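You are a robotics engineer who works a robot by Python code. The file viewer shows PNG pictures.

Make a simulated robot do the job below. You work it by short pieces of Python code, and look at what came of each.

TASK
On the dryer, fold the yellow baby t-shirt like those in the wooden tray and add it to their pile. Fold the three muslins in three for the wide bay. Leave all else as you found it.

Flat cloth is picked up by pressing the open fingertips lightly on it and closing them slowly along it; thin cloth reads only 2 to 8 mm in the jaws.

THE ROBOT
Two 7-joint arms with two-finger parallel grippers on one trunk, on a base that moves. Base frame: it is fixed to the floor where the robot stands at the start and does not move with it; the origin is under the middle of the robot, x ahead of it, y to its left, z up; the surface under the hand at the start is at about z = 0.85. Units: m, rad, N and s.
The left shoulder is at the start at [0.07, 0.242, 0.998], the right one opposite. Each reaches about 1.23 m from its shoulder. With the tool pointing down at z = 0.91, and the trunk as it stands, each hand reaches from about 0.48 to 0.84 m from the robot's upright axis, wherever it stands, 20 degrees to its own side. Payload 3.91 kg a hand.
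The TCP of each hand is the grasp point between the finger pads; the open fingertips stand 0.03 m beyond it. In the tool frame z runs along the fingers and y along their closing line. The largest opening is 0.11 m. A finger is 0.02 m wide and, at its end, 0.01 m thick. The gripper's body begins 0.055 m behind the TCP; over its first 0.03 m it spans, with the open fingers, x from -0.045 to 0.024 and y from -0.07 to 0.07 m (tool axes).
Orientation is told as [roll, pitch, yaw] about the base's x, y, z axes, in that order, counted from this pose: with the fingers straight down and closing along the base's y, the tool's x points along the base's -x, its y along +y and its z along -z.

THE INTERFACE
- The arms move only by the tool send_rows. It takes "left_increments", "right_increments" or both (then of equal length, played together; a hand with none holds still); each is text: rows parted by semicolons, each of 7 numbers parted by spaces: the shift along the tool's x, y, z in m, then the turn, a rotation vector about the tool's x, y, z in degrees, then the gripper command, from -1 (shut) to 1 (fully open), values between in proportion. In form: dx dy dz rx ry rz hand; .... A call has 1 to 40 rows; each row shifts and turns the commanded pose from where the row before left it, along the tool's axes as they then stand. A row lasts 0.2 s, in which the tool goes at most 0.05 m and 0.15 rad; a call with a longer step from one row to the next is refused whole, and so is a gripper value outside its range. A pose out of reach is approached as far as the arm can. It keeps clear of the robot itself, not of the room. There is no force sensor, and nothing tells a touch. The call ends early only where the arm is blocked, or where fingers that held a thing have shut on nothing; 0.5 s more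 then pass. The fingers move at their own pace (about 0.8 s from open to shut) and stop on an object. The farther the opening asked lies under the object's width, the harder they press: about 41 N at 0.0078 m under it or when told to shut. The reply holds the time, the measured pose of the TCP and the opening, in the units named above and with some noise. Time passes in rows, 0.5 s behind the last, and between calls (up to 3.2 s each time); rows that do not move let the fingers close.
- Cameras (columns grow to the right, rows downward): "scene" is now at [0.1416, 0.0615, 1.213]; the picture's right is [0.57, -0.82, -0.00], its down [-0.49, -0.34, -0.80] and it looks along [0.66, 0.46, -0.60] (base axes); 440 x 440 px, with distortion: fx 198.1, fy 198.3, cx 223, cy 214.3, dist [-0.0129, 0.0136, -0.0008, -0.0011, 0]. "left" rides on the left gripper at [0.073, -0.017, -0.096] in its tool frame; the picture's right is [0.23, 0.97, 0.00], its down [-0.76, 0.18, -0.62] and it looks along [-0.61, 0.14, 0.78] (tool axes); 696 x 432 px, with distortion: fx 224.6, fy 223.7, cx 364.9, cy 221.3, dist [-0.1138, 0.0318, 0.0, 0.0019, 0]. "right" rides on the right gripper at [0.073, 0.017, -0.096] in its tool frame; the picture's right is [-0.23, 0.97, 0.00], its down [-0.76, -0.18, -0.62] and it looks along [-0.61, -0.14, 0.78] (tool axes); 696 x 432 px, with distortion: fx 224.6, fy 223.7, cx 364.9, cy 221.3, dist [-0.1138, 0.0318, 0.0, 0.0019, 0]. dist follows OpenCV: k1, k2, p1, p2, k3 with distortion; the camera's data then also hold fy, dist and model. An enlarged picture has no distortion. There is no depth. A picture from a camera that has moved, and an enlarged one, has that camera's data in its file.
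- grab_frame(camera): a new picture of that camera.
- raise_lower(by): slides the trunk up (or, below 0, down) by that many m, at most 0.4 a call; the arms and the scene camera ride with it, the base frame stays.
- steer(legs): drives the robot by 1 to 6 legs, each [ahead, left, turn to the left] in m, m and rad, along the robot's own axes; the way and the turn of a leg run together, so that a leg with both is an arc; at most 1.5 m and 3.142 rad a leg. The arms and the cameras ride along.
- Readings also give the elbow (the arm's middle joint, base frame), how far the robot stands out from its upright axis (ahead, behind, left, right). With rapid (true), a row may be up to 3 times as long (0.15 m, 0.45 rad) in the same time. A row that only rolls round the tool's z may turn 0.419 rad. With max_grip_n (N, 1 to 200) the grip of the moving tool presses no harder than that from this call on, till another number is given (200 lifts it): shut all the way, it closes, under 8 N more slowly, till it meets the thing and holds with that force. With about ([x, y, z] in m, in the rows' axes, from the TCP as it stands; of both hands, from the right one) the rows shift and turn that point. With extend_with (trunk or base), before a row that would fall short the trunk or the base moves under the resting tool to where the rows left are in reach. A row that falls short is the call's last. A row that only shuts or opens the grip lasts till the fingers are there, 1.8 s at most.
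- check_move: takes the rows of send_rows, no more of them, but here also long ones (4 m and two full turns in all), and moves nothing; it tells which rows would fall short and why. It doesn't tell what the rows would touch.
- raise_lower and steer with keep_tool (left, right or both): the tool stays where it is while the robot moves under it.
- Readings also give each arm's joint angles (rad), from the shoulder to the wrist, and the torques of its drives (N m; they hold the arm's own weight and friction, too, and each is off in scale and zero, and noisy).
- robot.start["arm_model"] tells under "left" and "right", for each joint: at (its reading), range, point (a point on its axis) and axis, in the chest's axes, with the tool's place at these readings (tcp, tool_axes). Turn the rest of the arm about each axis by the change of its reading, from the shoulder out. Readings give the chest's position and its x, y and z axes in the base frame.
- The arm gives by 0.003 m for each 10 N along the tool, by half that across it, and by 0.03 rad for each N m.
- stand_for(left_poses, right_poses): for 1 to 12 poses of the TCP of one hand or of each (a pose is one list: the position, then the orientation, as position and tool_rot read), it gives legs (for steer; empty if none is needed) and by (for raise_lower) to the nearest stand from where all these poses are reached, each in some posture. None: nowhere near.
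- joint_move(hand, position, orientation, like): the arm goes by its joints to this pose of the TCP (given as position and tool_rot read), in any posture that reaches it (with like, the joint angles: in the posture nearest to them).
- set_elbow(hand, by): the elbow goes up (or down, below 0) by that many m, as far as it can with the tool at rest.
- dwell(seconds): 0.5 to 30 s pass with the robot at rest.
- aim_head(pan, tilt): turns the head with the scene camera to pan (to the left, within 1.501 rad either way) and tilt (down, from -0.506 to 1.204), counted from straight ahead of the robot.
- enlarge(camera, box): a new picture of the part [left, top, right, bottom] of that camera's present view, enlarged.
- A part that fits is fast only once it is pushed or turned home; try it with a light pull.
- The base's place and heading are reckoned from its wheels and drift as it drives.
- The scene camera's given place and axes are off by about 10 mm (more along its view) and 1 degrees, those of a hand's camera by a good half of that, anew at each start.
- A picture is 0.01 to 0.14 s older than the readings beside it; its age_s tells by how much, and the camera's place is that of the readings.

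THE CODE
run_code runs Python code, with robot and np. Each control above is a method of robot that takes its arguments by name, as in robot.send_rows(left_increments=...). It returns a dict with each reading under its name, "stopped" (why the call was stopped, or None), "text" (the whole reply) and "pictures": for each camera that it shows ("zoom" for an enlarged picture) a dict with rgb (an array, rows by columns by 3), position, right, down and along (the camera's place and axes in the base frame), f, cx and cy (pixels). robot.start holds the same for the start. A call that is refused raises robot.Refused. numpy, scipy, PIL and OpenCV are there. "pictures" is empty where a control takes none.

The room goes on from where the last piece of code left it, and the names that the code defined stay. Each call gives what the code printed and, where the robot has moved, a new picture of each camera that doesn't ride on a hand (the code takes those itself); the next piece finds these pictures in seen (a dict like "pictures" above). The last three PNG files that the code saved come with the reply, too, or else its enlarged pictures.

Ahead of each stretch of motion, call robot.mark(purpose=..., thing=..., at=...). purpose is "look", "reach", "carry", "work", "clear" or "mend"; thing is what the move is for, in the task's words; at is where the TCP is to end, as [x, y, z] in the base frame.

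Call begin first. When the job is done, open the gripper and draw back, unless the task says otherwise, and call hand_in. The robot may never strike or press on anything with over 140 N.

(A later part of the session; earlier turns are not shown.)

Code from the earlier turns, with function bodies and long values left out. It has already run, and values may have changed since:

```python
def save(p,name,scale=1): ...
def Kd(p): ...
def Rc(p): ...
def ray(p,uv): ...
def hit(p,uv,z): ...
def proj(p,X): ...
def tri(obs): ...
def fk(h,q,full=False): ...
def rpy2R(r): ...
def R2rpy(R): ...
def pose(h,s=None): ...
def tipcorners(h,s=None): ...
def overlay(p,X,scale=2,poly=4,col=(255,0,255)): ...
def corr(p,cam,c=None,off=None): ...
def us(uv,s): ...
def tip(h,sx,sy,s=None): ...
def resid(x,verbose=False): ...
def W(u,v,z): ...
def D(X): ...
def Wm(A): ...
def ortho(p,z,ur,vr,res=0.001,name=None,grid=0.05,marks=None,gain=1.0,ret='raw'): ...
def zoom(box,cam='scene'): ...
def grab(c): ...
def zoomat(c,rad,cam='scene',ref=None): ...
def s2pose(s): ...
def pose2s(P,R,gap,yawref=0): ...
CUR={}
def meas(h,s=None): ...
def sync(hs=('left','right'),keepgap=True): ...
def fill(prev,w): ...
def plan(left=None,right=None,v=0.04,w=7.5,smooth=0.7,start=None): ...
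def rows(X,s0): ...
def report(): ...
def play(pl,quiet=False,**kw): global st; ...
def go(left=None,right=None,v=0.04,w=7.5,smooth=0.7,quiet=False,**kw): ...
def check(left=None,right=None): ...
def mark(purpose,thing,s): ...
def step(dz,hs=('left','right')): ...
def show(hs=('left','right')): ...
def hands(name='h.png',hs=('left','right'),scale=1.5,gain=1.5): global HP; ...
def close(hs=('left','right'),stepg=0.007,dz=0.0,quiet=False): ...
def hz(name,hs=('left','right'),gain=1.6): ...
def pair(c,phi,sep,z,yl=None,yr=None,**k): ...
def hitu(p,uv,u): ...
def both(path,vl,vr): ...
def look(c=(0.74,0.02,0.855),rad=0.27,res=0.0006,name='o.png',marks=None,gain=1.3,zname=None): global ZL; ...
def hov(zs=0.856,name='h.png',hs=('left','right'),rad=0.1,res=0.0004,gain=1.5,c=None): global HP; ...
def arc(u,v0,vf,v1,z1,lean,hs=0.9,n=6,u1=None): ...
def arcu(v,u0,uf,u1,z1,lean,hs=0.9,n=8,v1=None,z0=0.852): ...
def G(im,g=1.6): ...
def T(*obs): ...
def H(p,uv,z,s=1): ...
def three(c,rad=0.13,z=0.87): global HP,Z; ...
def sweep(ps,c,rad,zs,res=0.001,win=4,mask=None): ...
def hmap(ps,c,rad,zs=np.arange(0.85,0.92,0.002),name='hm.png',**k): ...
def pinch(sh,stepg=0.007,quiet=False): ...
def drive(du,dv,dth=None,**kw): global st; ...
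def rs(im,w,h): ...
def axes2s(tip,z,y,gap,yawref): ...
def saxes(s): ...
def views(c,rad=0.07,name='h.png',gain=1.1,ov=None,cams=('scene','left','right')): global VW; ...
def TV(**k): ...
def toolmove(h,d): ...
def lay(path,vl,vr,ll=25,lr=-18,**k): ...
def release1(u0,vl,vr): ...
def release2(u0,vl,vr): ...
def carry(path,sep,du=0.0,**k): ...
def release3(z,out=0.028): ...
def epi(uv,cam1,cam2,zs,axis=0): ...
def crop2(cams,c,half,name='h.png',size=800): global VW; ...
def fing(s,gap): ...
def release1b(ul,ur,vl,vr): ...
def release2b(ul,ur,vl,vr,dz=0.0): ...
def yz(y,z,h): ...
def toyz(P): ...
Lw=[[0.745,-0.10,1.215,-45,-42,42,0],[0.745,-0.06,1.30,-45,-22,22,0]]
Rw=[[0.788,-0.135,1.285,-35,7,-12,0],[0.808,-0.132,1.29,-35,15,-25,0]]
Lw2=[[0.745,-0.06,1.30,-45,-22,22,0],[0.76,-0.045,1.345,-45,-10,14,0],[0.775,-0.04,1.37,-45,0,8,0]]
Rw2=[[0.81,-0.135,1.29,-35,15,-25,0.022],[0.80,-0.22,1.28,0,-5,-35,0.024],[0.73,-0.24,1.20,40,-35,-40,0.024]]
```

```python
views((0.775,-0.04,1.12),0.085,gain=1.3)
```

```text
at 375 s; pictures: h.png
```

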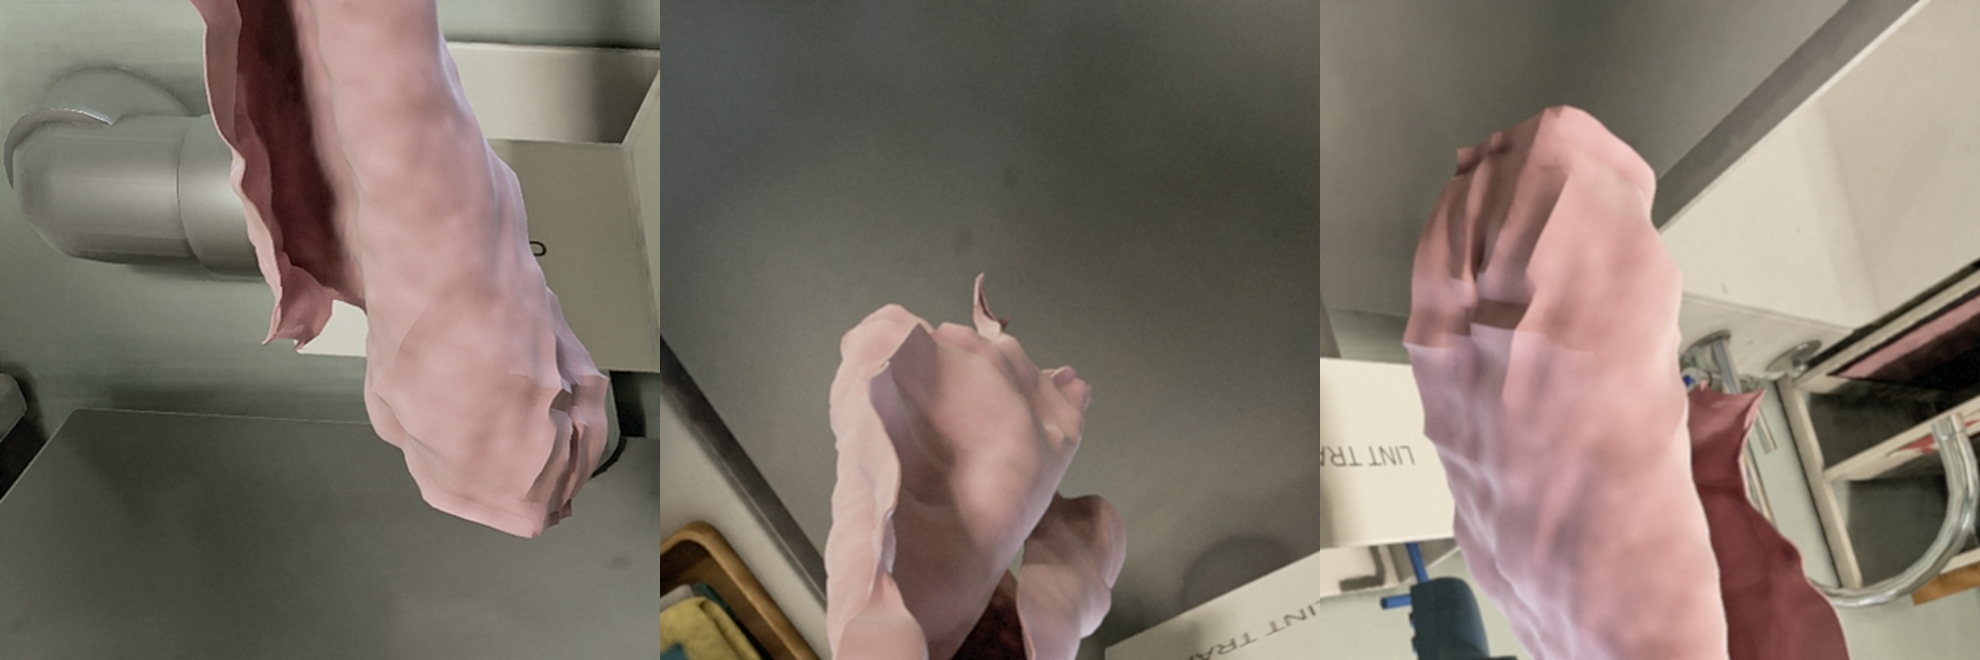

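```python
print('C',TV(scene=(264,343),left=(981,273),right=(1762,392)))
print('C2',TV(scene=(300,347),left=(1008,322)), TV(scene=(300,347),right=(1705,390)))
for uv in [(264,343),(300,347),(332,305),(272,290),(236,180),(207,70),(365,305),(530,537),(605,380)]:
    print(uv); a=epi(uv,'scene','left',[0.72,0.74,0.76,0.78,0.80]); b=epi(uv,'scene','right',[0.72,0.74,0.76,0.78,0.80]); print(np.c_[a,b[:,3:]].round(3))
print(D(VW['left']['position']),D(VW['right']['position']))
report()
```

```text
C (array([ 0.7354, -0.0236,  1.136 ]), array([0.0021, 0.0002, 0.002 ]))
C2 (array([ 0.7557, -0.0242,  1.1189]), array([0.0003, 0.0003])) (array([ 0.7512, -0.0274,  1.1251]), array([0.0027, 0.0027]))
(264, 343)
[[   0.72    -0.032    1.144  936.655  245.227 1804.238  380.459]
 [   0.74    -0.02     1.13   996.271  277.561 1750.24   378.541]
 [   0.76    -0.008    1.117 1049.761  306.572 1704.673  376.923]
 [   0.78     0.004    1.103 1098.021  332.747 1665.704  375.538]
 [   0.8      0.016    1.089 1141.783  356.482 1631.996  374.341]]
(300, 347)
[[   0.72    -0.045    1.143  908.203  267.177 1786.689  376.191]
 [   0.74    -0.033    1.13   966.999  298.491 1731.99   374.426]
 [   0.76    -0.021    1.116 1019.786  326.605 1685.952  372.94 ]
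 [   0.78    -0.01     1.102 1067.439  351.985 1646.669  371.672]
 [   0.8      0.002    1.088 1110.674  375.011 1612.755  370.578]]
(332, 305)
[[   0.72    -0.061    1.161  863.892  302.001 1781.274  428.043]
 [   0.74    -0.05     1.148  924.677  333.456 1724.773  423.584]
 [   0.76    -0.039    1.135  979.214  361.678 1677.388  419.844]
 [   0.78    -0.028    1.122 1028.418  387.14  1637.078  416.663]
 [   0.8     -0.017    1.109 1073.037  410.229 1602.369  413.924]]
(272, 290)
[[   0.72    -0.041    1.165  906.655  269.157 1812.565  442.229]
 [   0.74    -0.029    1.153  969.43   302.544 1757.066  437.282]
 [   0.76    -0.018    1.14  1025.676  332.458 1710.319  433.115]
 [   0.78    -0.006    1.127 1076.361  359.416 1670.405  429.557]
 [   0.8      0.006    1.114 1122.272  383.834 1635.927  426.483]]
(236, 180)
[[   0.72    -0.041    1.205  886.744  286.24  1850.965  560.585]
 [   0.74    -0.029    1.194  957.787  323.513 1793.669  549.92 ]
 [   0.76    -0.017    1.183 1021.189  356.778 1745.404  540.936]
 [   0.78    -0.006    1.172 1078.12   386.646 1704.189  533.264]
 [   0.8      0.006    1.161 1129.522  413.615 1668.585  526.636]]
(207, 70)
[[   0.72    -0.043    1.242  856.869  311.283 1883.408  669.644]
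 [   0.74    -0.031    1.232  937.389  352.682 1824.299  653.639]
 [   0.76    -0.02     1.222 1008.93   389.464 1774.525  640.162]
 [   0.78    -0.008    1.213 1072.914  422.361 1732.036  628.657]
 [   0.8      0.004    1.203 1130.479  451.958 1695.343  618.721]]
(365, 305)
[[   0.72    -0.072    1.162  838.08   321.954 1764.694  429.9  ]
 [   0.74    -0.062    1.149  898.303  352.602 1707.447  425.217]
 [   0.76    -0.051    1.136  952.361  380.113 1659.571  421.301]
 [   0.78    -0.041    1.123 1001.155  404.946 1618.939  417.977]
 [   0.8     -0.03     1.11  1045.419  427.472 1584.023  415.121]]
(530, 537)
[[   0.72    -0.111    1.065  819.529  333.685 1587.282   83.881]
 [   0.74    -0.102    1.048  865.616  356.89  1534.134   98.659]
 [   0.76    -0.093    1.031  907.28   377.868 1490.165  110.886]
 [   0.78    -0.084    1.014  945.129  396.925 1453.187  121.168]
 [   0.8     -0.075    0.997  979.664  414.314 1421.654  129.937]]
(605, 380)
[[   0.72    -0.15     1.137  708.626  421.161 1581.521  327.648]
 [   0.74    -0.143    1.123  761.167  445.743 1522.406  328.448]
 [   0.76    -0.135    1.109  808.548  467.911 1474.149  329.101]
 [   0.78    -0.128    1.095  851.495  488.005 1434.01   329.644]
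 [   0.8     -0.121    1.081  890.603  506.302 1400.1    330.102]]
[0.7173 0.0197 1.4802] [ 0.6209 -0.3214  1.2202]
left tip [  0.7748  -0.0399   1.3692 -44.6604   0.0128   8.0965   0.0019] err [-0.0002  0.0001 -0.0008] q [-0.46  2.32  0.7   1.84  2.33 -1.4  -0.11] elb [0.35 0.28 1.61]
right tip [  0.7301  -0.239    1.199   40.0182 -34.6863 -40.1231   0.0248] err [ 0.0001  0.001  -0.001 ] q [ 1.66  0.63 -1.53  2.27  0.93 -0.99  1.16] elb [ 0.6  -0.87  1.32]
at 375 s; pictures: none, as the robot has not moved
```

```python
a=np.radians(55); zt=np.array([np.cos(a),np.sin(a),-0.08]); yt=np.array([-np.sin(a),np.cos(a),0])
Cp=np.array([0.739,-0.063,1.136])
p=axes2s(Cp-0.065*zt+[0,0,0.012],zt,yt,0.026,50); print(p)
L=[0.775,-0.04,1.37,10,-6.6,4.6,0]
check([L],[p])
mark('reach','pink muslin corner',Cp)
go([L],[p],v=0.025,w=6)
views(Cp+[0.01,0,0.01],0.06,gain=1.3)
```

```text
[  0.7017  -0.1162   1.1532  55.     -48.9984 -69.9769   0.026 ]
every row is in reach
11 rows, t 377.5
left tip [ 0.7746 -0.0404  1.3691 10.3032 -6.5136  4.3885  0.0019] err [-0.0004 -0.0004 -0.0009] q [-0.38  2.37  0.61  1.9   2.27 -1.29  0.87] elb [0.33 0.26 1.64]
right tip [  0.701   -0.1158   1.1524  55.4068 -48.5462 -70.1555   0.0248] err [-0.0007  0.0005 -0.0008] q [ 1.22  0.46 -1.47  2.25 -0.03 -0.81  1.28] elb [ 0.62 -0.79  1.11]
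at 378 s; pictures: scene, h.png
```

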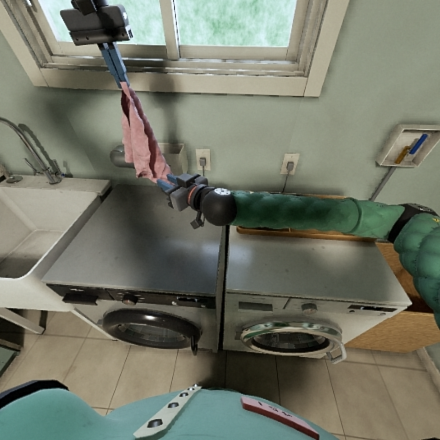

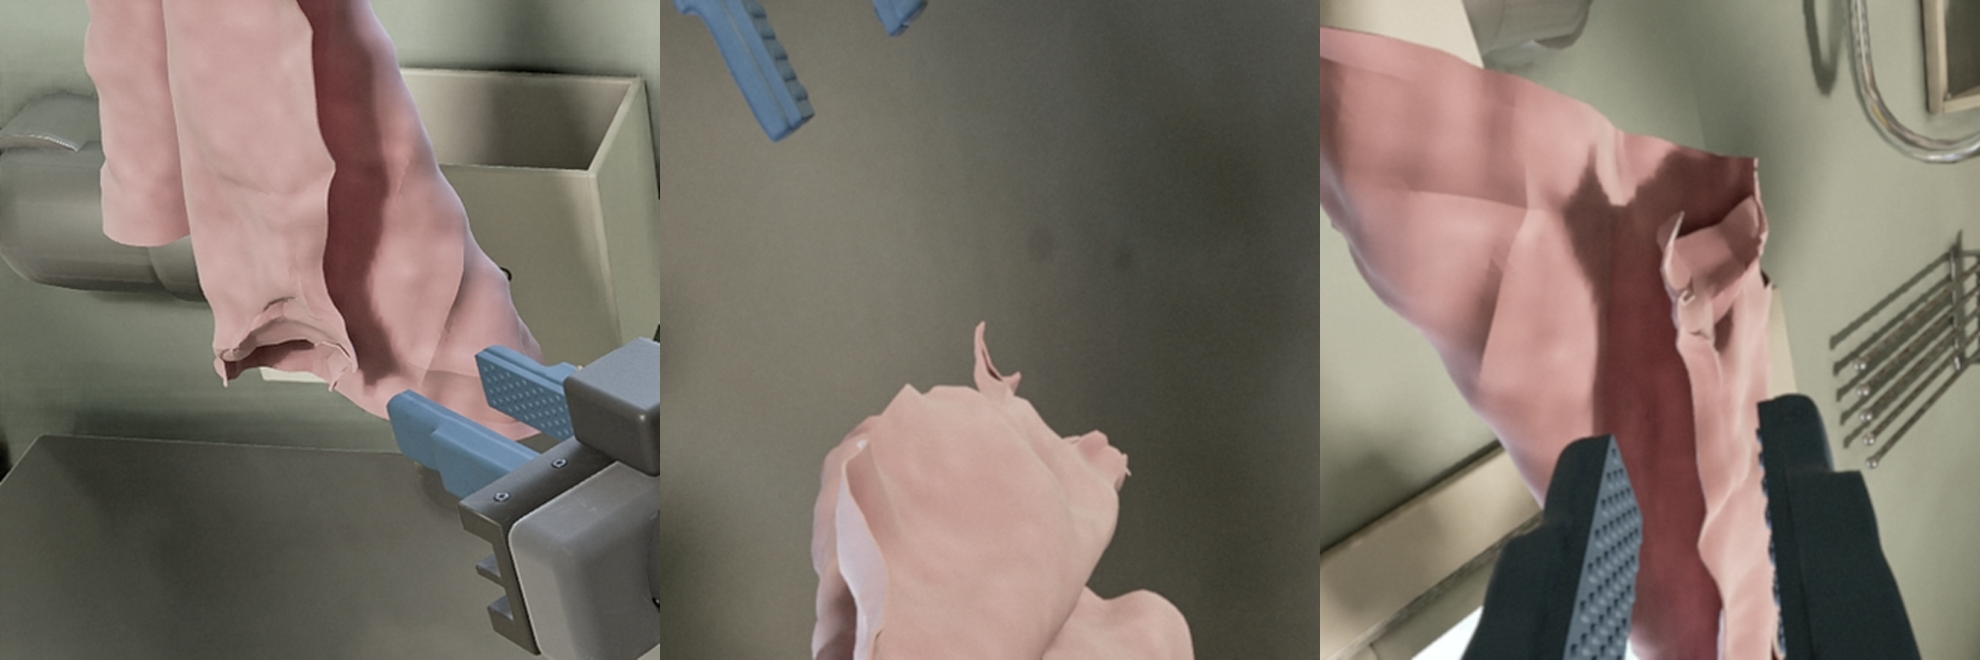

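```python
def tf(P): return np.round([ (np.array(P)-Cp)@yt, (np.array(P)[:2]-Cp[:2])@zt[:2], P[2]],4)
for nm,k in dict(outer=dict(scene=(355,366),left=(981,322)),tip=dict(scene=(333,390),right=(1683,212)),tip2=dict(scene=(333,390),left=(1020,375)),far=dict(scene=(226,387),right=(1757,158)),
   e1=dict(scene=(322,262),left=(973,388)),e2=dict(scene=(335,165),right=(1700,545)),e2b=dict(scene=(335,165),left=(907,384))).items():
    r=TV(**k); print(nm,r,tf(r[0]))
for uv in [(355,366),(345,335),(330,300),(322,262),(328,210),(335,165),(290,300),(230,345)]:
    print(uv); a_=epi(uv,'scene','left',[0.73,0.74,0.75,0.76,0.77]); b_=epi(uv,'scene','right',[0.73,0.74,0.75,0.76,0.77]); print(np.c_[a_,b_[:,3:]].round(3))
```

```text
outer (array([ 0.7371, -0.067 ,  1.1363]), array([0.0012, 0.0012])) [-0.0007 -0.0044  1.1363]
tip (array([ 0.7418, -0.0541,  1.1218]), array([0.0012, 0.0012])) [0.0028 0.0089 1.1218]
tip2 (array([ 0.7468, -0.0508,  1.1187]), array([0.0015, 0.0015])) [0.0006 0.0145 1.1187]
far (array([ 0.7457, -0.0121,  1.1178]), array([0.0009, 0.0009])) [0.0237 0.0455 1.1178]
e1 (array([ 0.7467, -0.0612,  1.1715]), array([0.0006, 0.0006])) [-0.0053  0.0059  1.1715]
e2 (array([ 0.7478, -0.0737,  1.2067]), array([0.0011, 0.0011])) [-0.0133 -0.0037  1.2067]
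e2b (array([ 0.7462, -0.0753,  1.208 ]), array([0.0003, 0.0003])) [-0.013  -0.0059  1.208 ]
(355, 366)
[[   0.73    -0.072    1.142  970.006  287.867 1694.379  322.763]
 [   0.74    -0.067    1.135  974.021  333.152 1667.395  288.086]
 [   0.75    -0.062    1.128  977.694  374.583 1641.918  255.346]
 [   0.76    -0.057    1.121  981.067  412.632 1617.826  224.387]
 [   0.77    -0.051    1.115  984.176  447.698 1595.009  195.066]]
(345, 335)
[[   0.73    -0.071    1.154  967.609  293.241 1707.878  372.588]
 [   0.74    -0.066    1.147  971.821  339.901 1681.826  338.816]
 [   0.75    -0.061    1.141  975.669  382.519 1657.212  306.908]
 [   0.76    -0.056    1.134  979.197  421.598 1633.92   276.714]
 [   0.77    -0.051    1.128  982.443  457.562 1611.846  248.099]]
(330, 300)
[[   0.73    -0.07     1.167  969.243  302.024 1724.278  420.33 ]
 [   0.74    -0.064    1.161  973.566  350.164 1699.252  387.66 ]
 [   0.75    -0.059    1.155  977.507  394.05  1675.588  356.768]
 [   0.76    -0.054    1.149  981.115  434.222 1653.179  327.513]
 [   0.77    -0.049    1.142  984.429  471.133 1631.927  299.77 ]]
(322, 262)
[[   0.73    -0.07     1.182  960.89   306.417 1734.277  471.821]
 [   0.74    -0.065    1.176  965.637  356.51  1710.097  439.935]
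 [   0.75    -0.06     1.17   969.955  402.072 1687.219  409.766]
 [   0.76    -0.055    1.164  973.898  443.69  1665.54   381.179]
 [   0.77    -0.05     1.158  977.515  481.856 1644.97   354.053]]
(328, 210)
[[   0.73    -0.077    1.201  926.794  300.889 1735.369  546.068]
 [   0.74    -0.072    1.195  932.889  354.476 1711.935  514.579]
 [   0.75    -0.067    1.19   938.412  403.033 1689.752  484.771]
 [   0.76    -0.062    1.184  943.44   447.239 1668.722  456.512]
 [   0.77    -0.057    1.179  948.037  487.653 1648.757  429.685]]
(335, 165)
[[   0.73    -0.084    1.217  892.337  294.369 1735.088  605.476]
 [   0.74    -0.079    1.211  899.896  351.319 1712.209  574.263]
 [   0.75    -0.074    1.206  906.722  402.745 1690.544  544.706]
 [   0.76    -0.069    1.201  912.917  449.412 1669.997  516.675]
 [   0.77    -0.064    1.196  918.564  491.953 1650.485  490.055]]
(290, 300)
[[   0.73    -0.056    1.166 1016.738  328.142 1752.944  394.03 ]
 [   0.74    -0.05     1.16  1019.728  374.958 1728.694  362.901]
 [   0.75    -0.045    1.154 1022.456  417.666 1705.75   333.448]
 [   0.76    -0.039    1.148 1024.955  456.785 1684.007  305.537]
 [   0.77    -0.034    1.141 1027.252  492.748 1663.374  279.051]]
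(230, 345)
[[   0.73    -0.029    1.147 1102.137  365.342 1790.526  286.772]
 [   0.74    -0.023    1.141 1102.783  408.006 1766.621  257.339]
 [   0.75    -0.017    1.134 1103.375  447.068 1743.991  229.476]
 [   0.76    -0.011    1.127 1103.919  482.966 1722.538  203.063]
 [   0.77    -0.005    1.121 1104.421  516.071 1702.173  177.989]]
at 378 s; pictures: none, as the robot has not moved
```

```python
zh=np.array([zt[0],zt[1],0])
g=axes2s(np.r_[(Cp+0.027*zh+0.001*yt)[:2],1.166],zt,yt,0.027,50)
m=axes2s(np.r_[(Cp-0.015*zh-0.002*yt)[:2],1.168],zt,yt,0.027,50)
go(right=[m,g],v=0.018,smooth=0.5)
views(Cp+[0.01,0.01,0.025],0.05,gain=1.3)
```

```text
7 rows, t 380.6
left tip [ 0.7747 -0.0407  1.3691 10.2459 -6.5092  4.395   0.0019] err [-0.0003 -0.0007 -0.0009] q [-0.38  2.37  0.62  1.9   2.27 -1.29  0.87] elb [0.33 0.26 1.64]
right tip [  0.7538  -0.0399   1.1651  54.9397 -48.8369 -70.3122   0.0278] err [ 0.0002  0.0004 -0.0009] q [ 1.28  0.31 -1.47  2.06  0.   -0.77  1.3 ] elb [ 0.65 -0.72  1.13]
at 381 s; pictures: scene, h.png
```

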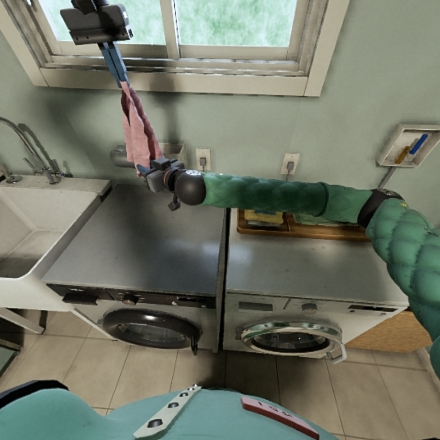

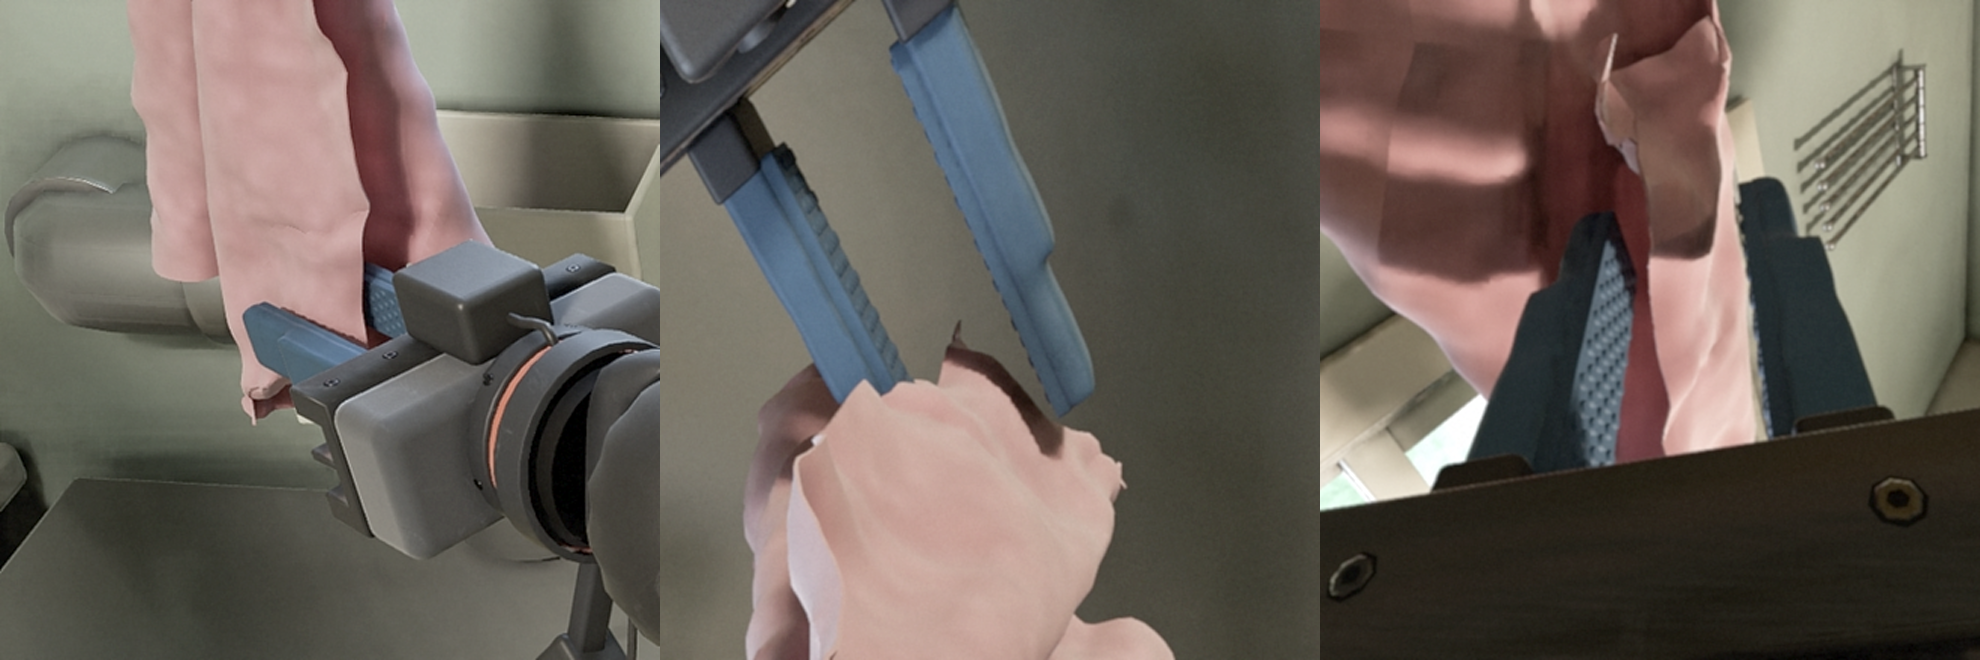

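```python
pinch({'right':(0,0)},stepg=0.006)
CUR['right'][6]=0
views(Cp+[0.01,0.01,0.025],0.05,gain=1.3)
L0=CUR['left'].copy(); R0=CUR['right'].copy(); print('dist',np.linalg.norm(L0[:3]-R0[:3]))
L1=np.array([0.85,-0.005,1.20,90,0,45,0]); R1=np.array([0.85,-0.207,1.20,90,0,-8,0])
Lw=[];Rw=[]
for f,dd in zip((0.25,0.5,0.75,1),(0.195,0.192,0.195,0.202)):
    l=L0+(L1-L0)*f; r=R0+(R1-R0)*f
    m=(l[:3]+r[:3])/2; d=l[:3]-r[:3]; n=np.linalg.norm(d)
    l[:3]=m+d/n*dd/2; r[:3]=m-d/n*dd/2; Lw.append(l); Rw.append(r); print(l.round(3),r.round(3))
check(Lw,Rw)
LL=[[0.918,0.0,1.11,90,-8,45],[0.865,0.0,1.06,90,-10,45],[0.69,0.0,0.89,90,-15,45],[0.77,0.0,0.866,90,15,42]]
check(Lw+LL,None)
```

```text
7 rows, t 389.1
left tip [ 0.7748 -0.0405  1.369  10.2459 -6.5092  4.395   0.0019] err [-0.0002 -0.0005 -0.001 ] q [-0.38  2.37  0.62  1.9   2.27 -1.29  0.87] elb [0.33 0.26 1.64]
right tip [  0.7535  -0.0399   1.1651  55.2196 -48.7802 -70.2014   0.0016] err [-0.0002  0.0004 -0.0009] q [ 1.28  0.31 -1.47  2.06  0.   -0.77  1.29] elb [ 0.65 -0.72  1.13]
dist 0.20511259103195828
[ 0.795 -0.026  1.343 30.    -4.95  14.7    0.   ] [  0.776  -0.087   1.159  63.75  -36.749 -54.483   0.   ]
[ 0.814 -0.006  1.302 50.    -3.3   24.8    0.   ] [  0.8    -0.14    1.166  72.5   -24.499 -38.988   0.   ]
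[ 0.832  0.003  1.248 70.    -1.65  34.9    0.   ] [  0.825  -0.182   1.186  81.25  -12.25  -23.494   0.   ]
[ 0.85  -0.005  1.2   90.     0.    45.     0.   ] [ 0.85  -0.207  1.2   90.     0.    -8.     0.   ]
every row is in reach
left hand would fall short: row 8 (row 8: joint 1, 5 at its end (1 is at the shoulder); short by 0.014 m and 0.07 rad; another posture of the arm reaches the last pose; with extend_with the robot looks for a place from which the rows are in reach)
at 390 s; pictures: scene, h.png
```

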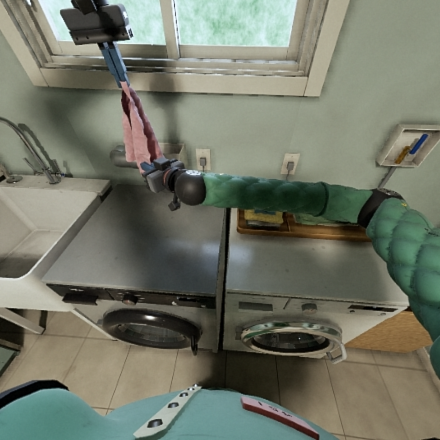

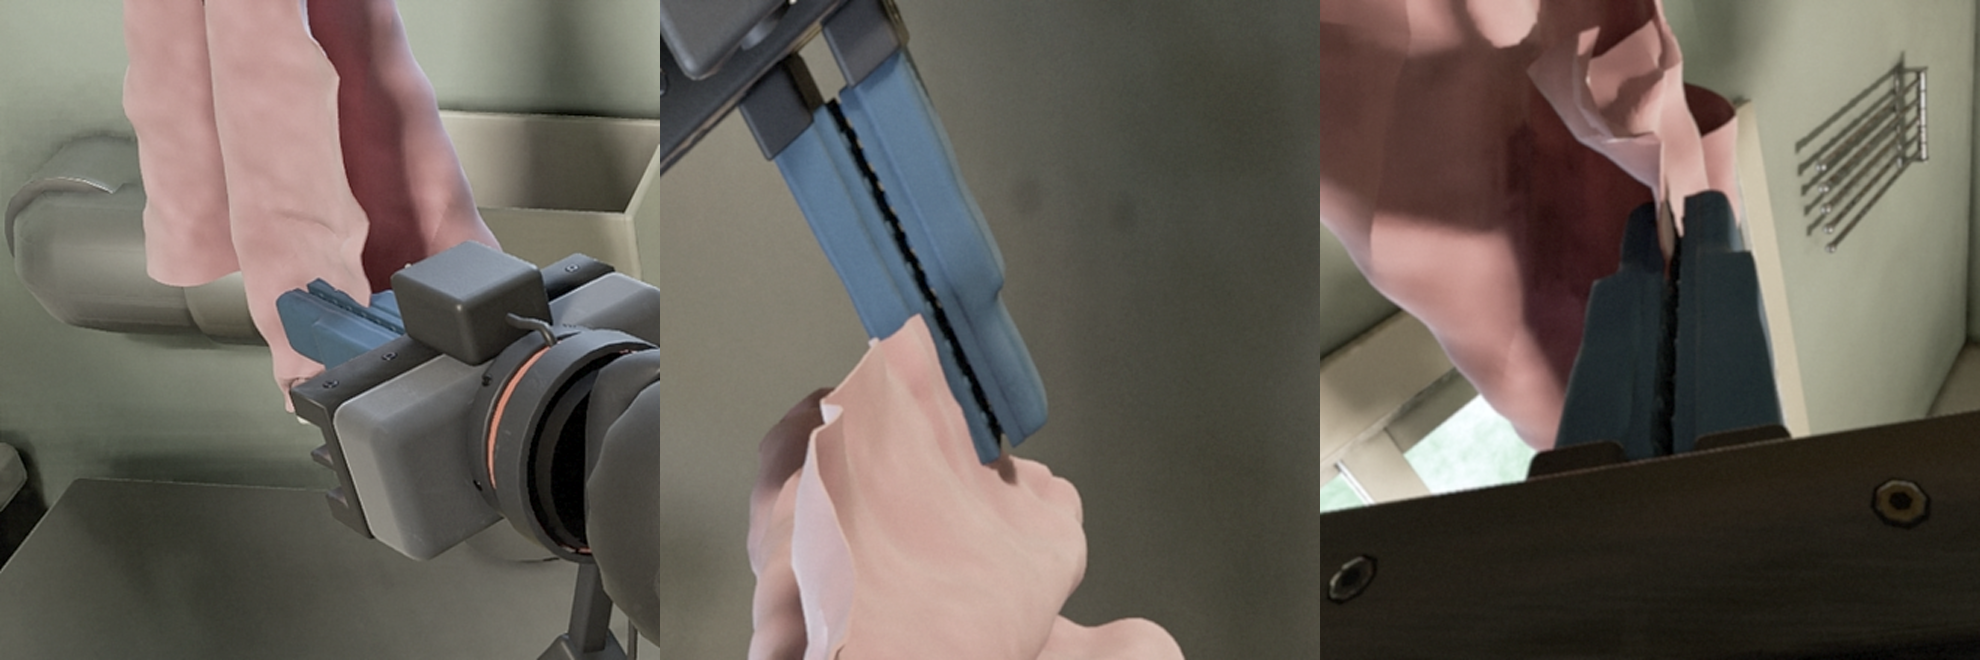

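```python
mark('work','pink muslin',R1)
st=robot.set_elbow(hand='left',by=-0.28); print(st['stopped'],st['text'][:300])
sync(['left']); CUR['left'][6]=0; report()
check(Lw+LL,None)
```

```text
None time_s: 392.5
left_position: [0.728, 0.2569, 1.3992]
left_tool_rot: [-0.098, -0.098, 0.571]
left_finger_gap: 0.0019
left_joint angles: [-1.154, 2.129, 1.674, 1.899, 1.885, -1.789, 1.14]
left_joint torques: [35.51, 10.93, 15.08, -4.94, -0.13, 0.03, -0.44]
left_elbow: [0.285, 0.482, 1.411]
left hand o
left tip [ 0.7745 -0.0396  1.3695 10.2403 -6.5294  4.508   0.0019] err [0. 0. 0.] q [-1.15  2.13  1.67  1.9   1.88 -1.79  1.14] elb [0.45 0.34 1.41]
right tip [  0.754   -0.0395   1.1649  55.2153 -48.78   -70.2015   0.0016] err [ 0.0003  0.0008 -0.0011] q [ 1.28  0.31 -1.47  2.06  0.   -0.77  1.29] elb [ 0.65 -0.72  1.13]
left hand would fall short: row 8 (row 8: joint 1, 5 at its end (1 is at the shoulder); short by 0.014 m and 0.07 rad; another posture of the arm reaches the last pose; with extend_with the robot looks for a place from which the rows are in reach)
at 393 s; pictures: scene
```

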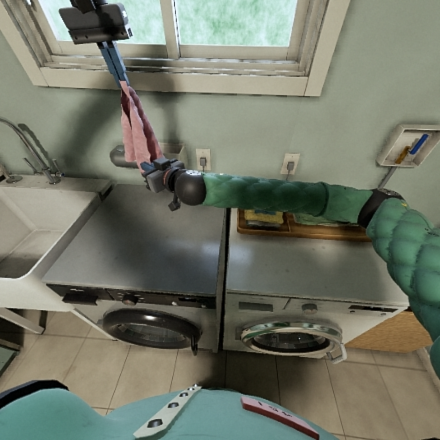

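```python
for lv in (45,35,25):
  for v0 in (0.0,0.08):
    LL=[[0.918,v0,1.11,90,-8,lv],[0.865,v0,1.06,90,-10,lv],[0.69,v0,0.89,90,-15,lv],[0.732,v0,0.90,90,5,lv],[0.77,v0,0.866,90,20,lv-3],[0.80,v0,0.871,90,6,lv-10],[0.89,v0,0.888,90,0,0],[0.89,v0,0.849,90,0,0],[0.77,v0,0.866,90,-22,0]]
    print(lv,v0,end=' '); check(Lw+LL,None)
```

```text
45 0.0 left hand would fall short: row 9 (row 9: joint 1, 5 at its end (1 is at the shoulder); short by 0.024 m and 0.105 rad; another posture of the arm reaches the last pose; with extend_with the robot looks for a place from which the rows are in reach)
45 0.08 left hand would fall short: row 9 (row 9: joint 1, 5 at its end (1 is at the shoulder); short by 0.015 m and 0.07 rad; another posture of the arm reaches the last pose; with extend_with the robot looks for a place from which the rows are in reach)
35 0.0 every row is in reach
35 0.08 every row is in reach
25 0.0 every row is in reach
25 0.08 every row is in reach
at 393 s; pictures: scene
```

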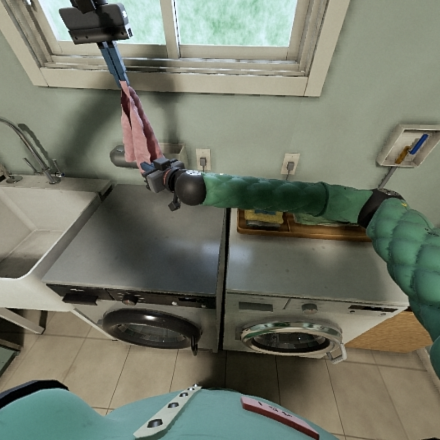

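```python
go(Lw,Rw,v=0.028,w=7)
views((0.85,-0.105,1.09),0.19,gain=1.2)
```

```text
15 rows, t 396.2
left tip [ 0.851  -0.0065  1.1998 89.8132  0.147  45.0915  0.0019] err [ 0.001  -0.0015 -0.0002] q [-0.98  2.04  0.95  1.73  2.55 -1.11  1.89] elb [0.39 0.37 1.41]
right tip [ 0.85   -0.2064  1.1988 90.1159  0.244  -8.0782  0.0016] err [ 0.      0.0006 -0.0012] q [ 2.02  0.26 -1.89  1.59  2.06 -1.25 -0.38] elb [ 0.63 -0.69  1.5 ]
at 397 s; pictures: scene, h.png
```

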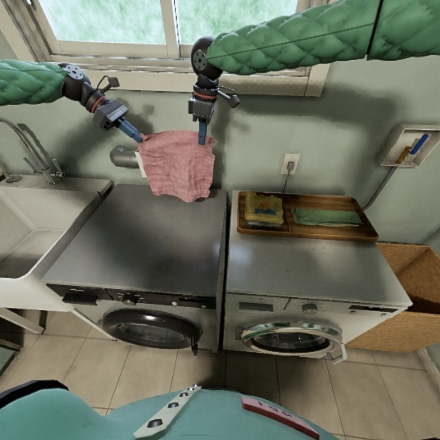

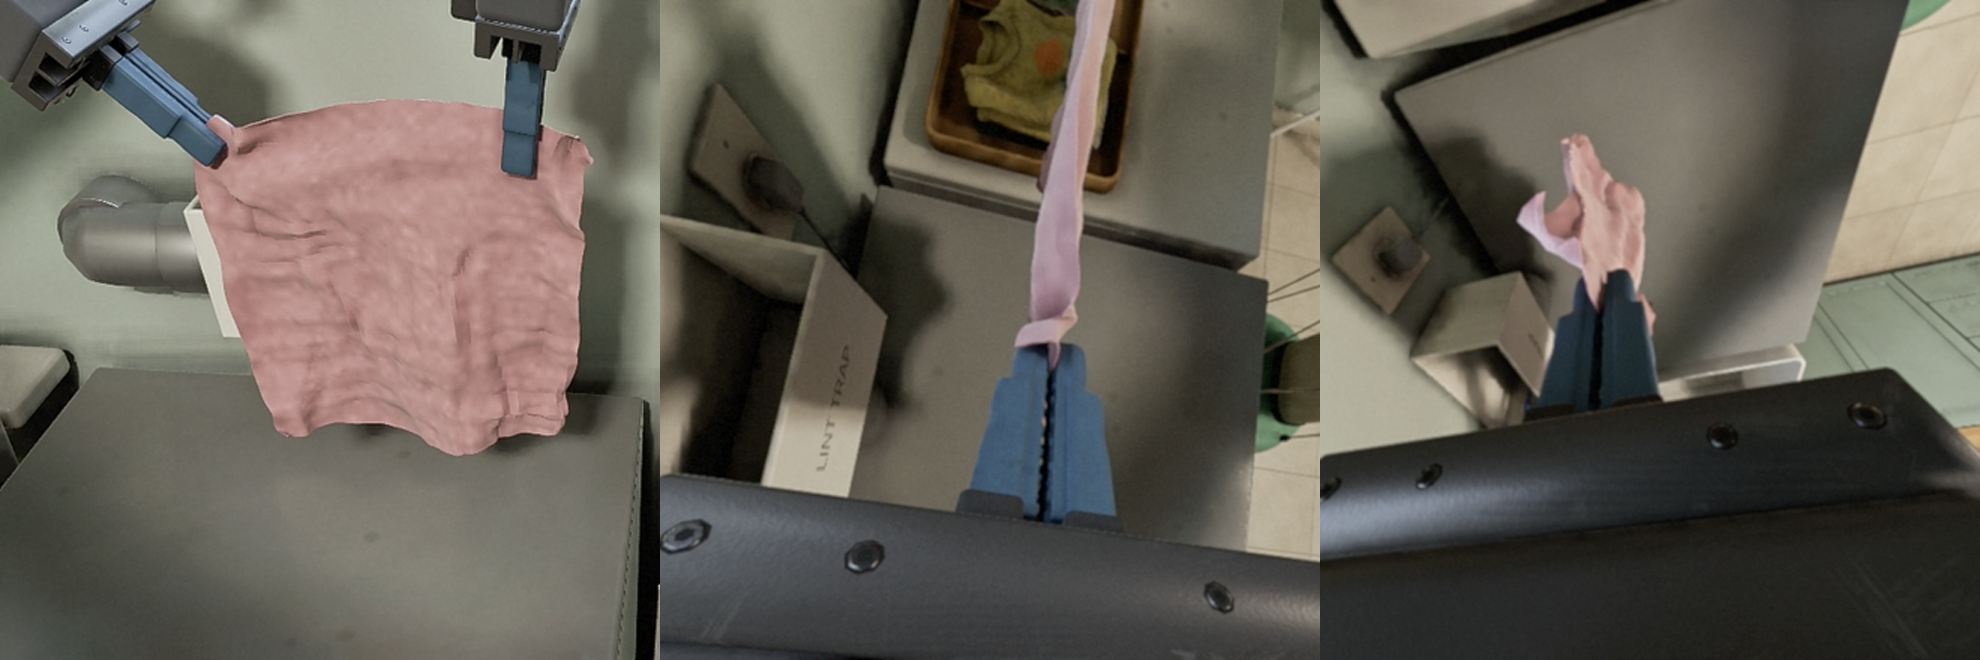

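```python
ps=VW['scene']
for uv in [(215,116),(195,170),(240,128),(410,100),(500,108),(592,160),(585,240),(578,350),(562,432),(470,455),(370,424),(277,432),(240,335),(215,160),(519,176)]:
    print(uv,np.round(hitu(ps,uv,0.85),3))
print(epi((1540-1320,192),'right','scene',[-0.06,-0.04,-0.02,0,0.02],axis=1).round(3))
views((0.86,-0.06,1.0),0.10,gain=1.3,cams=('scene','right'))
```

```text
(215, 116) [[ 0.85  -0.009  1.222]]
(195, 170) [[0.85  0.015 1.185]]
(240, 128) [[ 0.85  -0.024  1.215]]
(410, 100) [[ 0.85  -0.14   1.238]]
(500, 108) [[ 0.85  -0.197  1.236]]
(592, 160) [[ 0.85  -0.255  1.205]]
(585, 240) [[ 0.85  -0.25   1.149]]
(578, 350) [[ 0.85  -0.243  1.058]]
(562, 432) [[ 0.85  -0.228  0.978]]
(470, 455) [[ 0.85  -0.15   0.948]]
(370, 424) [[ 0.85  -0.069  0.974]]
(277, 432) [[0.85  0.012 0.959]]
(240, 335) [[0.85  0.019 1.053]]
(215, 160) [[ 0.85  -0.001  1.193]]
(519, 176) [[ 0.85  -0.207  1.192]]
[[  1.016  -0.06    0.627 449.299 568.648]
 [  1.032  -0.04    0.567 441.49  591.163]
 [  1.048  -0.02    0.508 434.337 611.784]
 [  1.064  -0.      0.448 427.762 630.74 ]
 [  1.08    0.02    0.389 421.697 648.226]]
at 398 s; pictures: h.png
```

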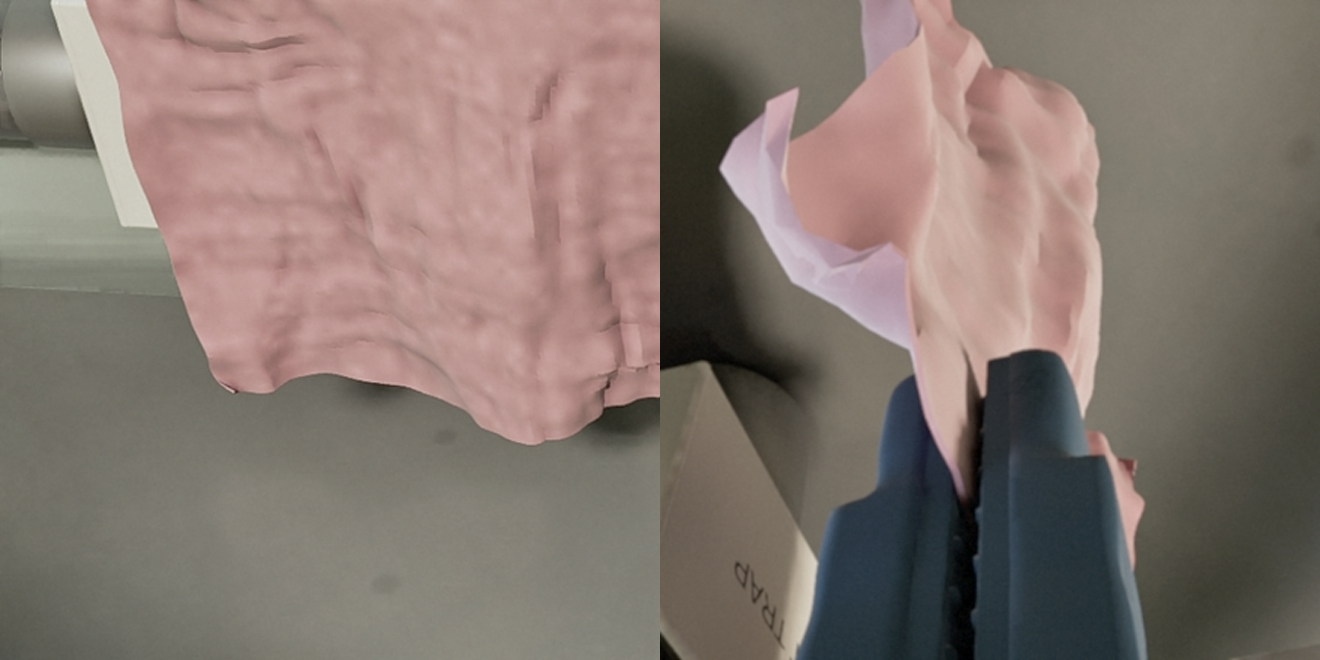

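```python
def lay2(path,vl,vr,ll,lr,**k):
    L=[[p[0],vl,p[1],90,p[2],ll] for p in path]; R=[[p[0],vr,p[1],90,p[2],lr] for p in path]
    check(L,R); go(left=L,right=R,**k)
mark('work','pink muslin',[0.69,-0.182,0.888])
lay2([(0.918,1.112,-8),(0.865,1.062,-10),(0.69,0.888,-15)],0.021,-0.182,38,-8,v=0.03)
look((0.78,-0.11,0.853),0.2,0.0005,zname='z.png')
hov(0.853,rad=0.15,res=0.0005,c={'left':(0.80,-0.02),'right':(0.80,-0.19)})
```

```text
every row is in reach
17 rows, t 402.2
left tip [  0.6908   0.02     0.8878  89.7447 -14.5326  38.2726   0.0019] err [ 0.0008 -0.001  -0.0002] q [-0.93  1.89  0.33  2.11  2.18 -0.37  1.71] elb [0.32 0.41 1.36]
right tip [  0.6892  -0.1815   0.8865  89.8433 -14.9345  -8.0726   0.0016] err [-0.0008  0.0005 -0.0015] q [ 1.87  0.09 -2.22  2.    1.22 -0.84  0.48] elb [ 0.67 -0.61  1.42]
at 402 s; pictures: scene, o.png, z.png, h.png
```

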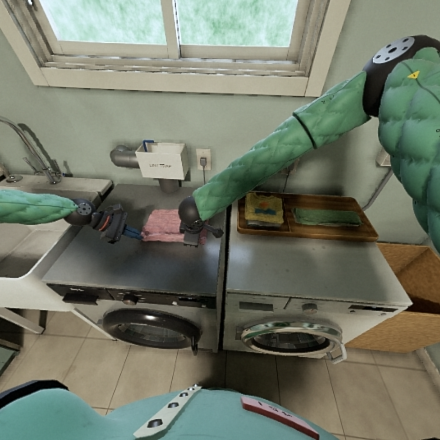

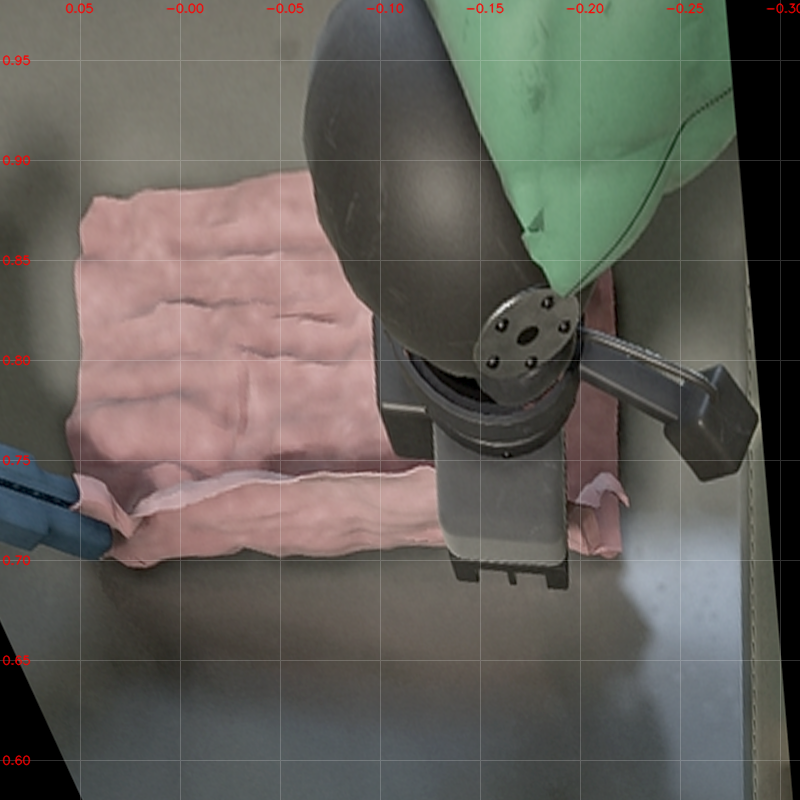

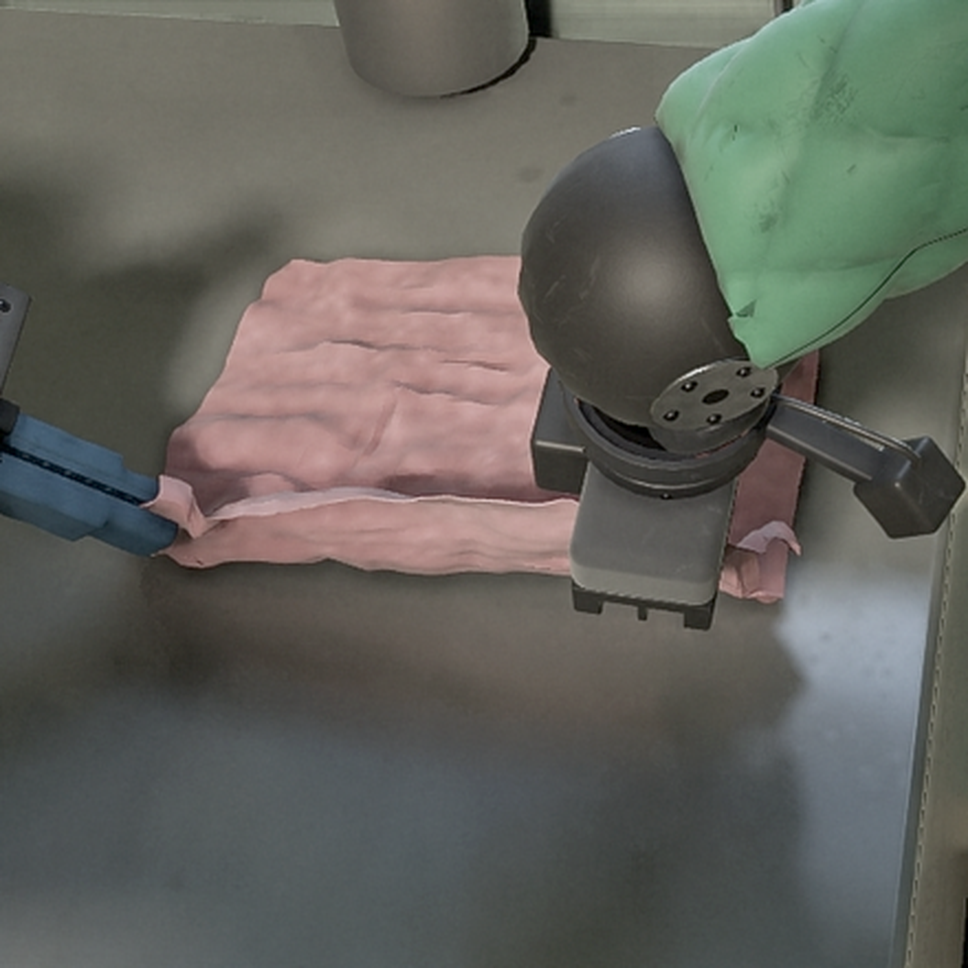

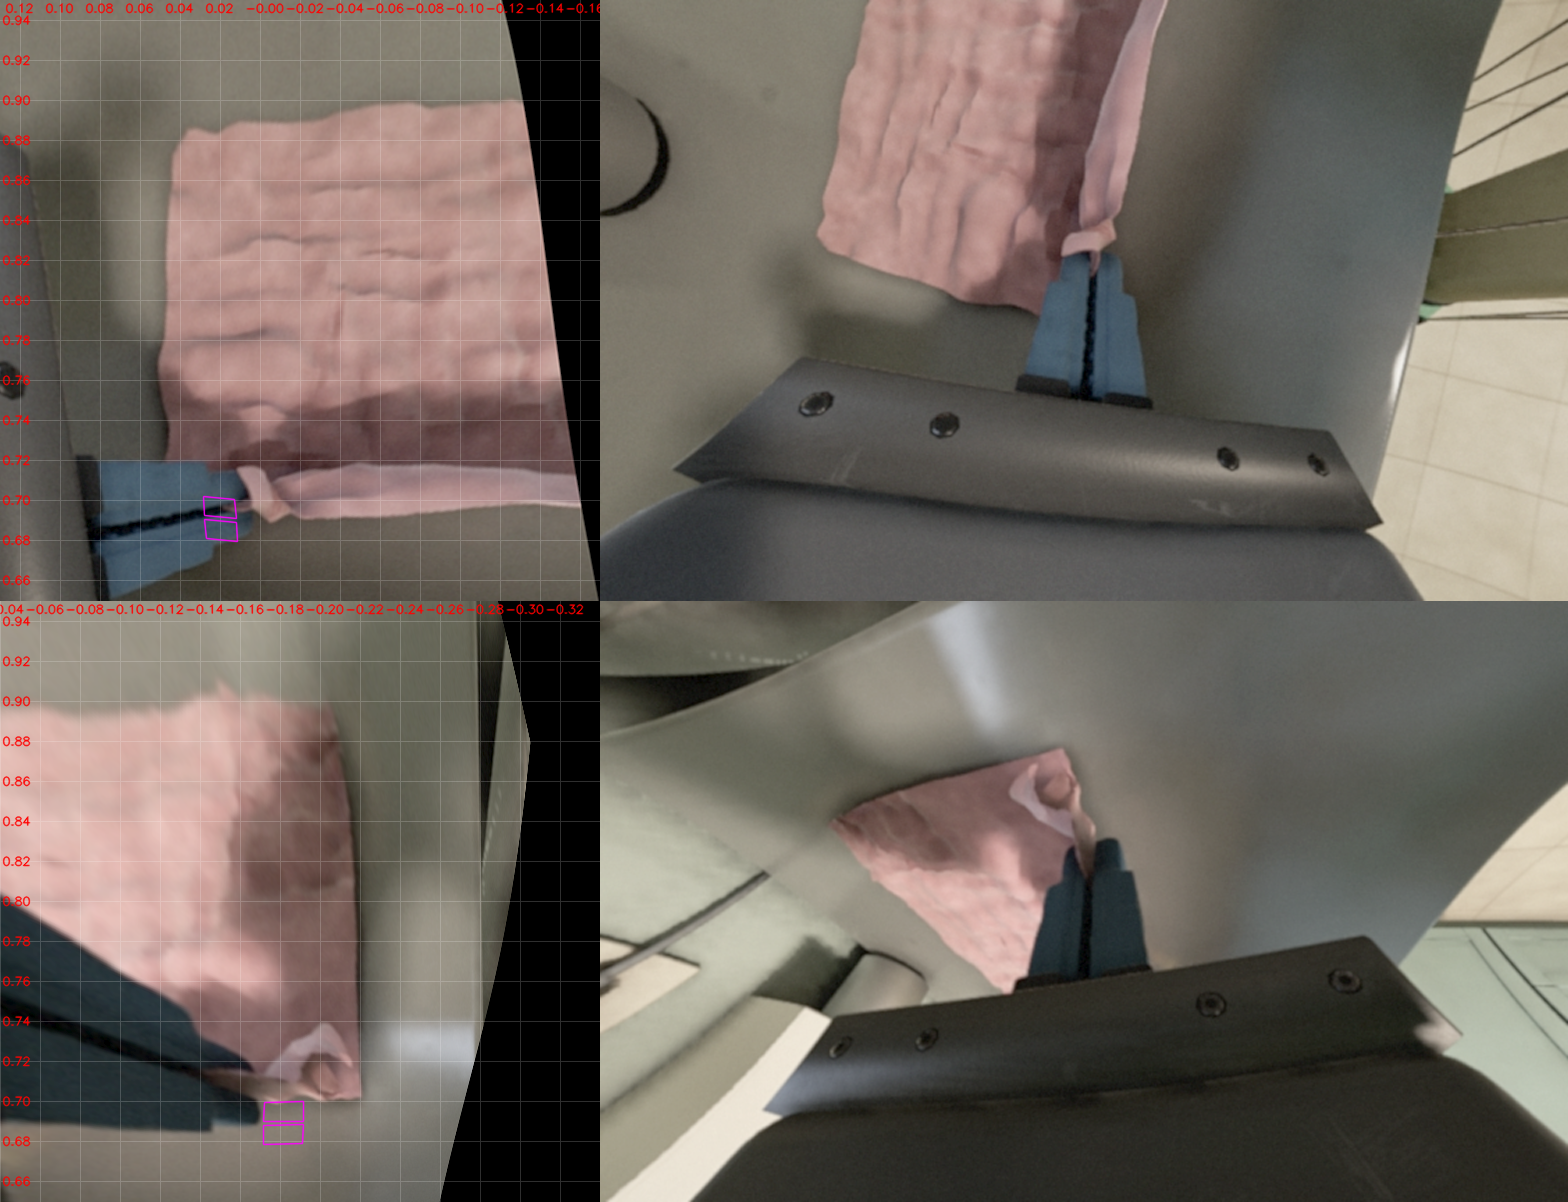

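```python
PL=[(0.703,0.023,0.896,-5,36),(0.724,0.026,0.896,5,34),(0.745,0.028,0.883,14,32),(0.754,0.029,0.866,20,30)]
PR=[(0.705,-0.18,0.898,-5),(0.731,-0.177,0.899,5),(0.754,-0.175,0.885,15),(0.764,-0.174,0.866,22)]
L=[[a[0],a[1],a[2],90,a[3],a[4]] for a in PL]; R=[[a[0],a[1],a[2],90,a[3],-8] for a in PR]
check(L,R)
mark('work','pink muslin',R[-1])
go(L,R,v=0.018,smooth=0.5)
look((0.80,-0.1,0.856),0.2,0.0005,zname='z.png')
hov(0.857,rad=0.12,res=0.0004,c={'left':(0.80,-0.02),'right':(0.80,-0.19)})
```

```text
every row is in reach
8 rows, t 404.3
left tip [ 0.7552  0.0272  0.8676 89.9501 20.3097 29.8978  0.0019] err [ 0.0012 -0.0018  0.0016] q [-1.13  2.27  0.45  1.71  2.61 -0.96  1.63] elb [0.5 0.3 1.4]
right tip [ 0.763  -0.1736  0.8654 90.1801 21.9943 -8.1539  0.0016] err [-0.001   0.0004 -0.0006] q [ 1.62  0.15 -2.03  1.51  2.09 -1.12 -0.45] elb [ 0.69 -0.64  1.29]
at 404 s; pictures: scene, o.png, z.png, h.png
```

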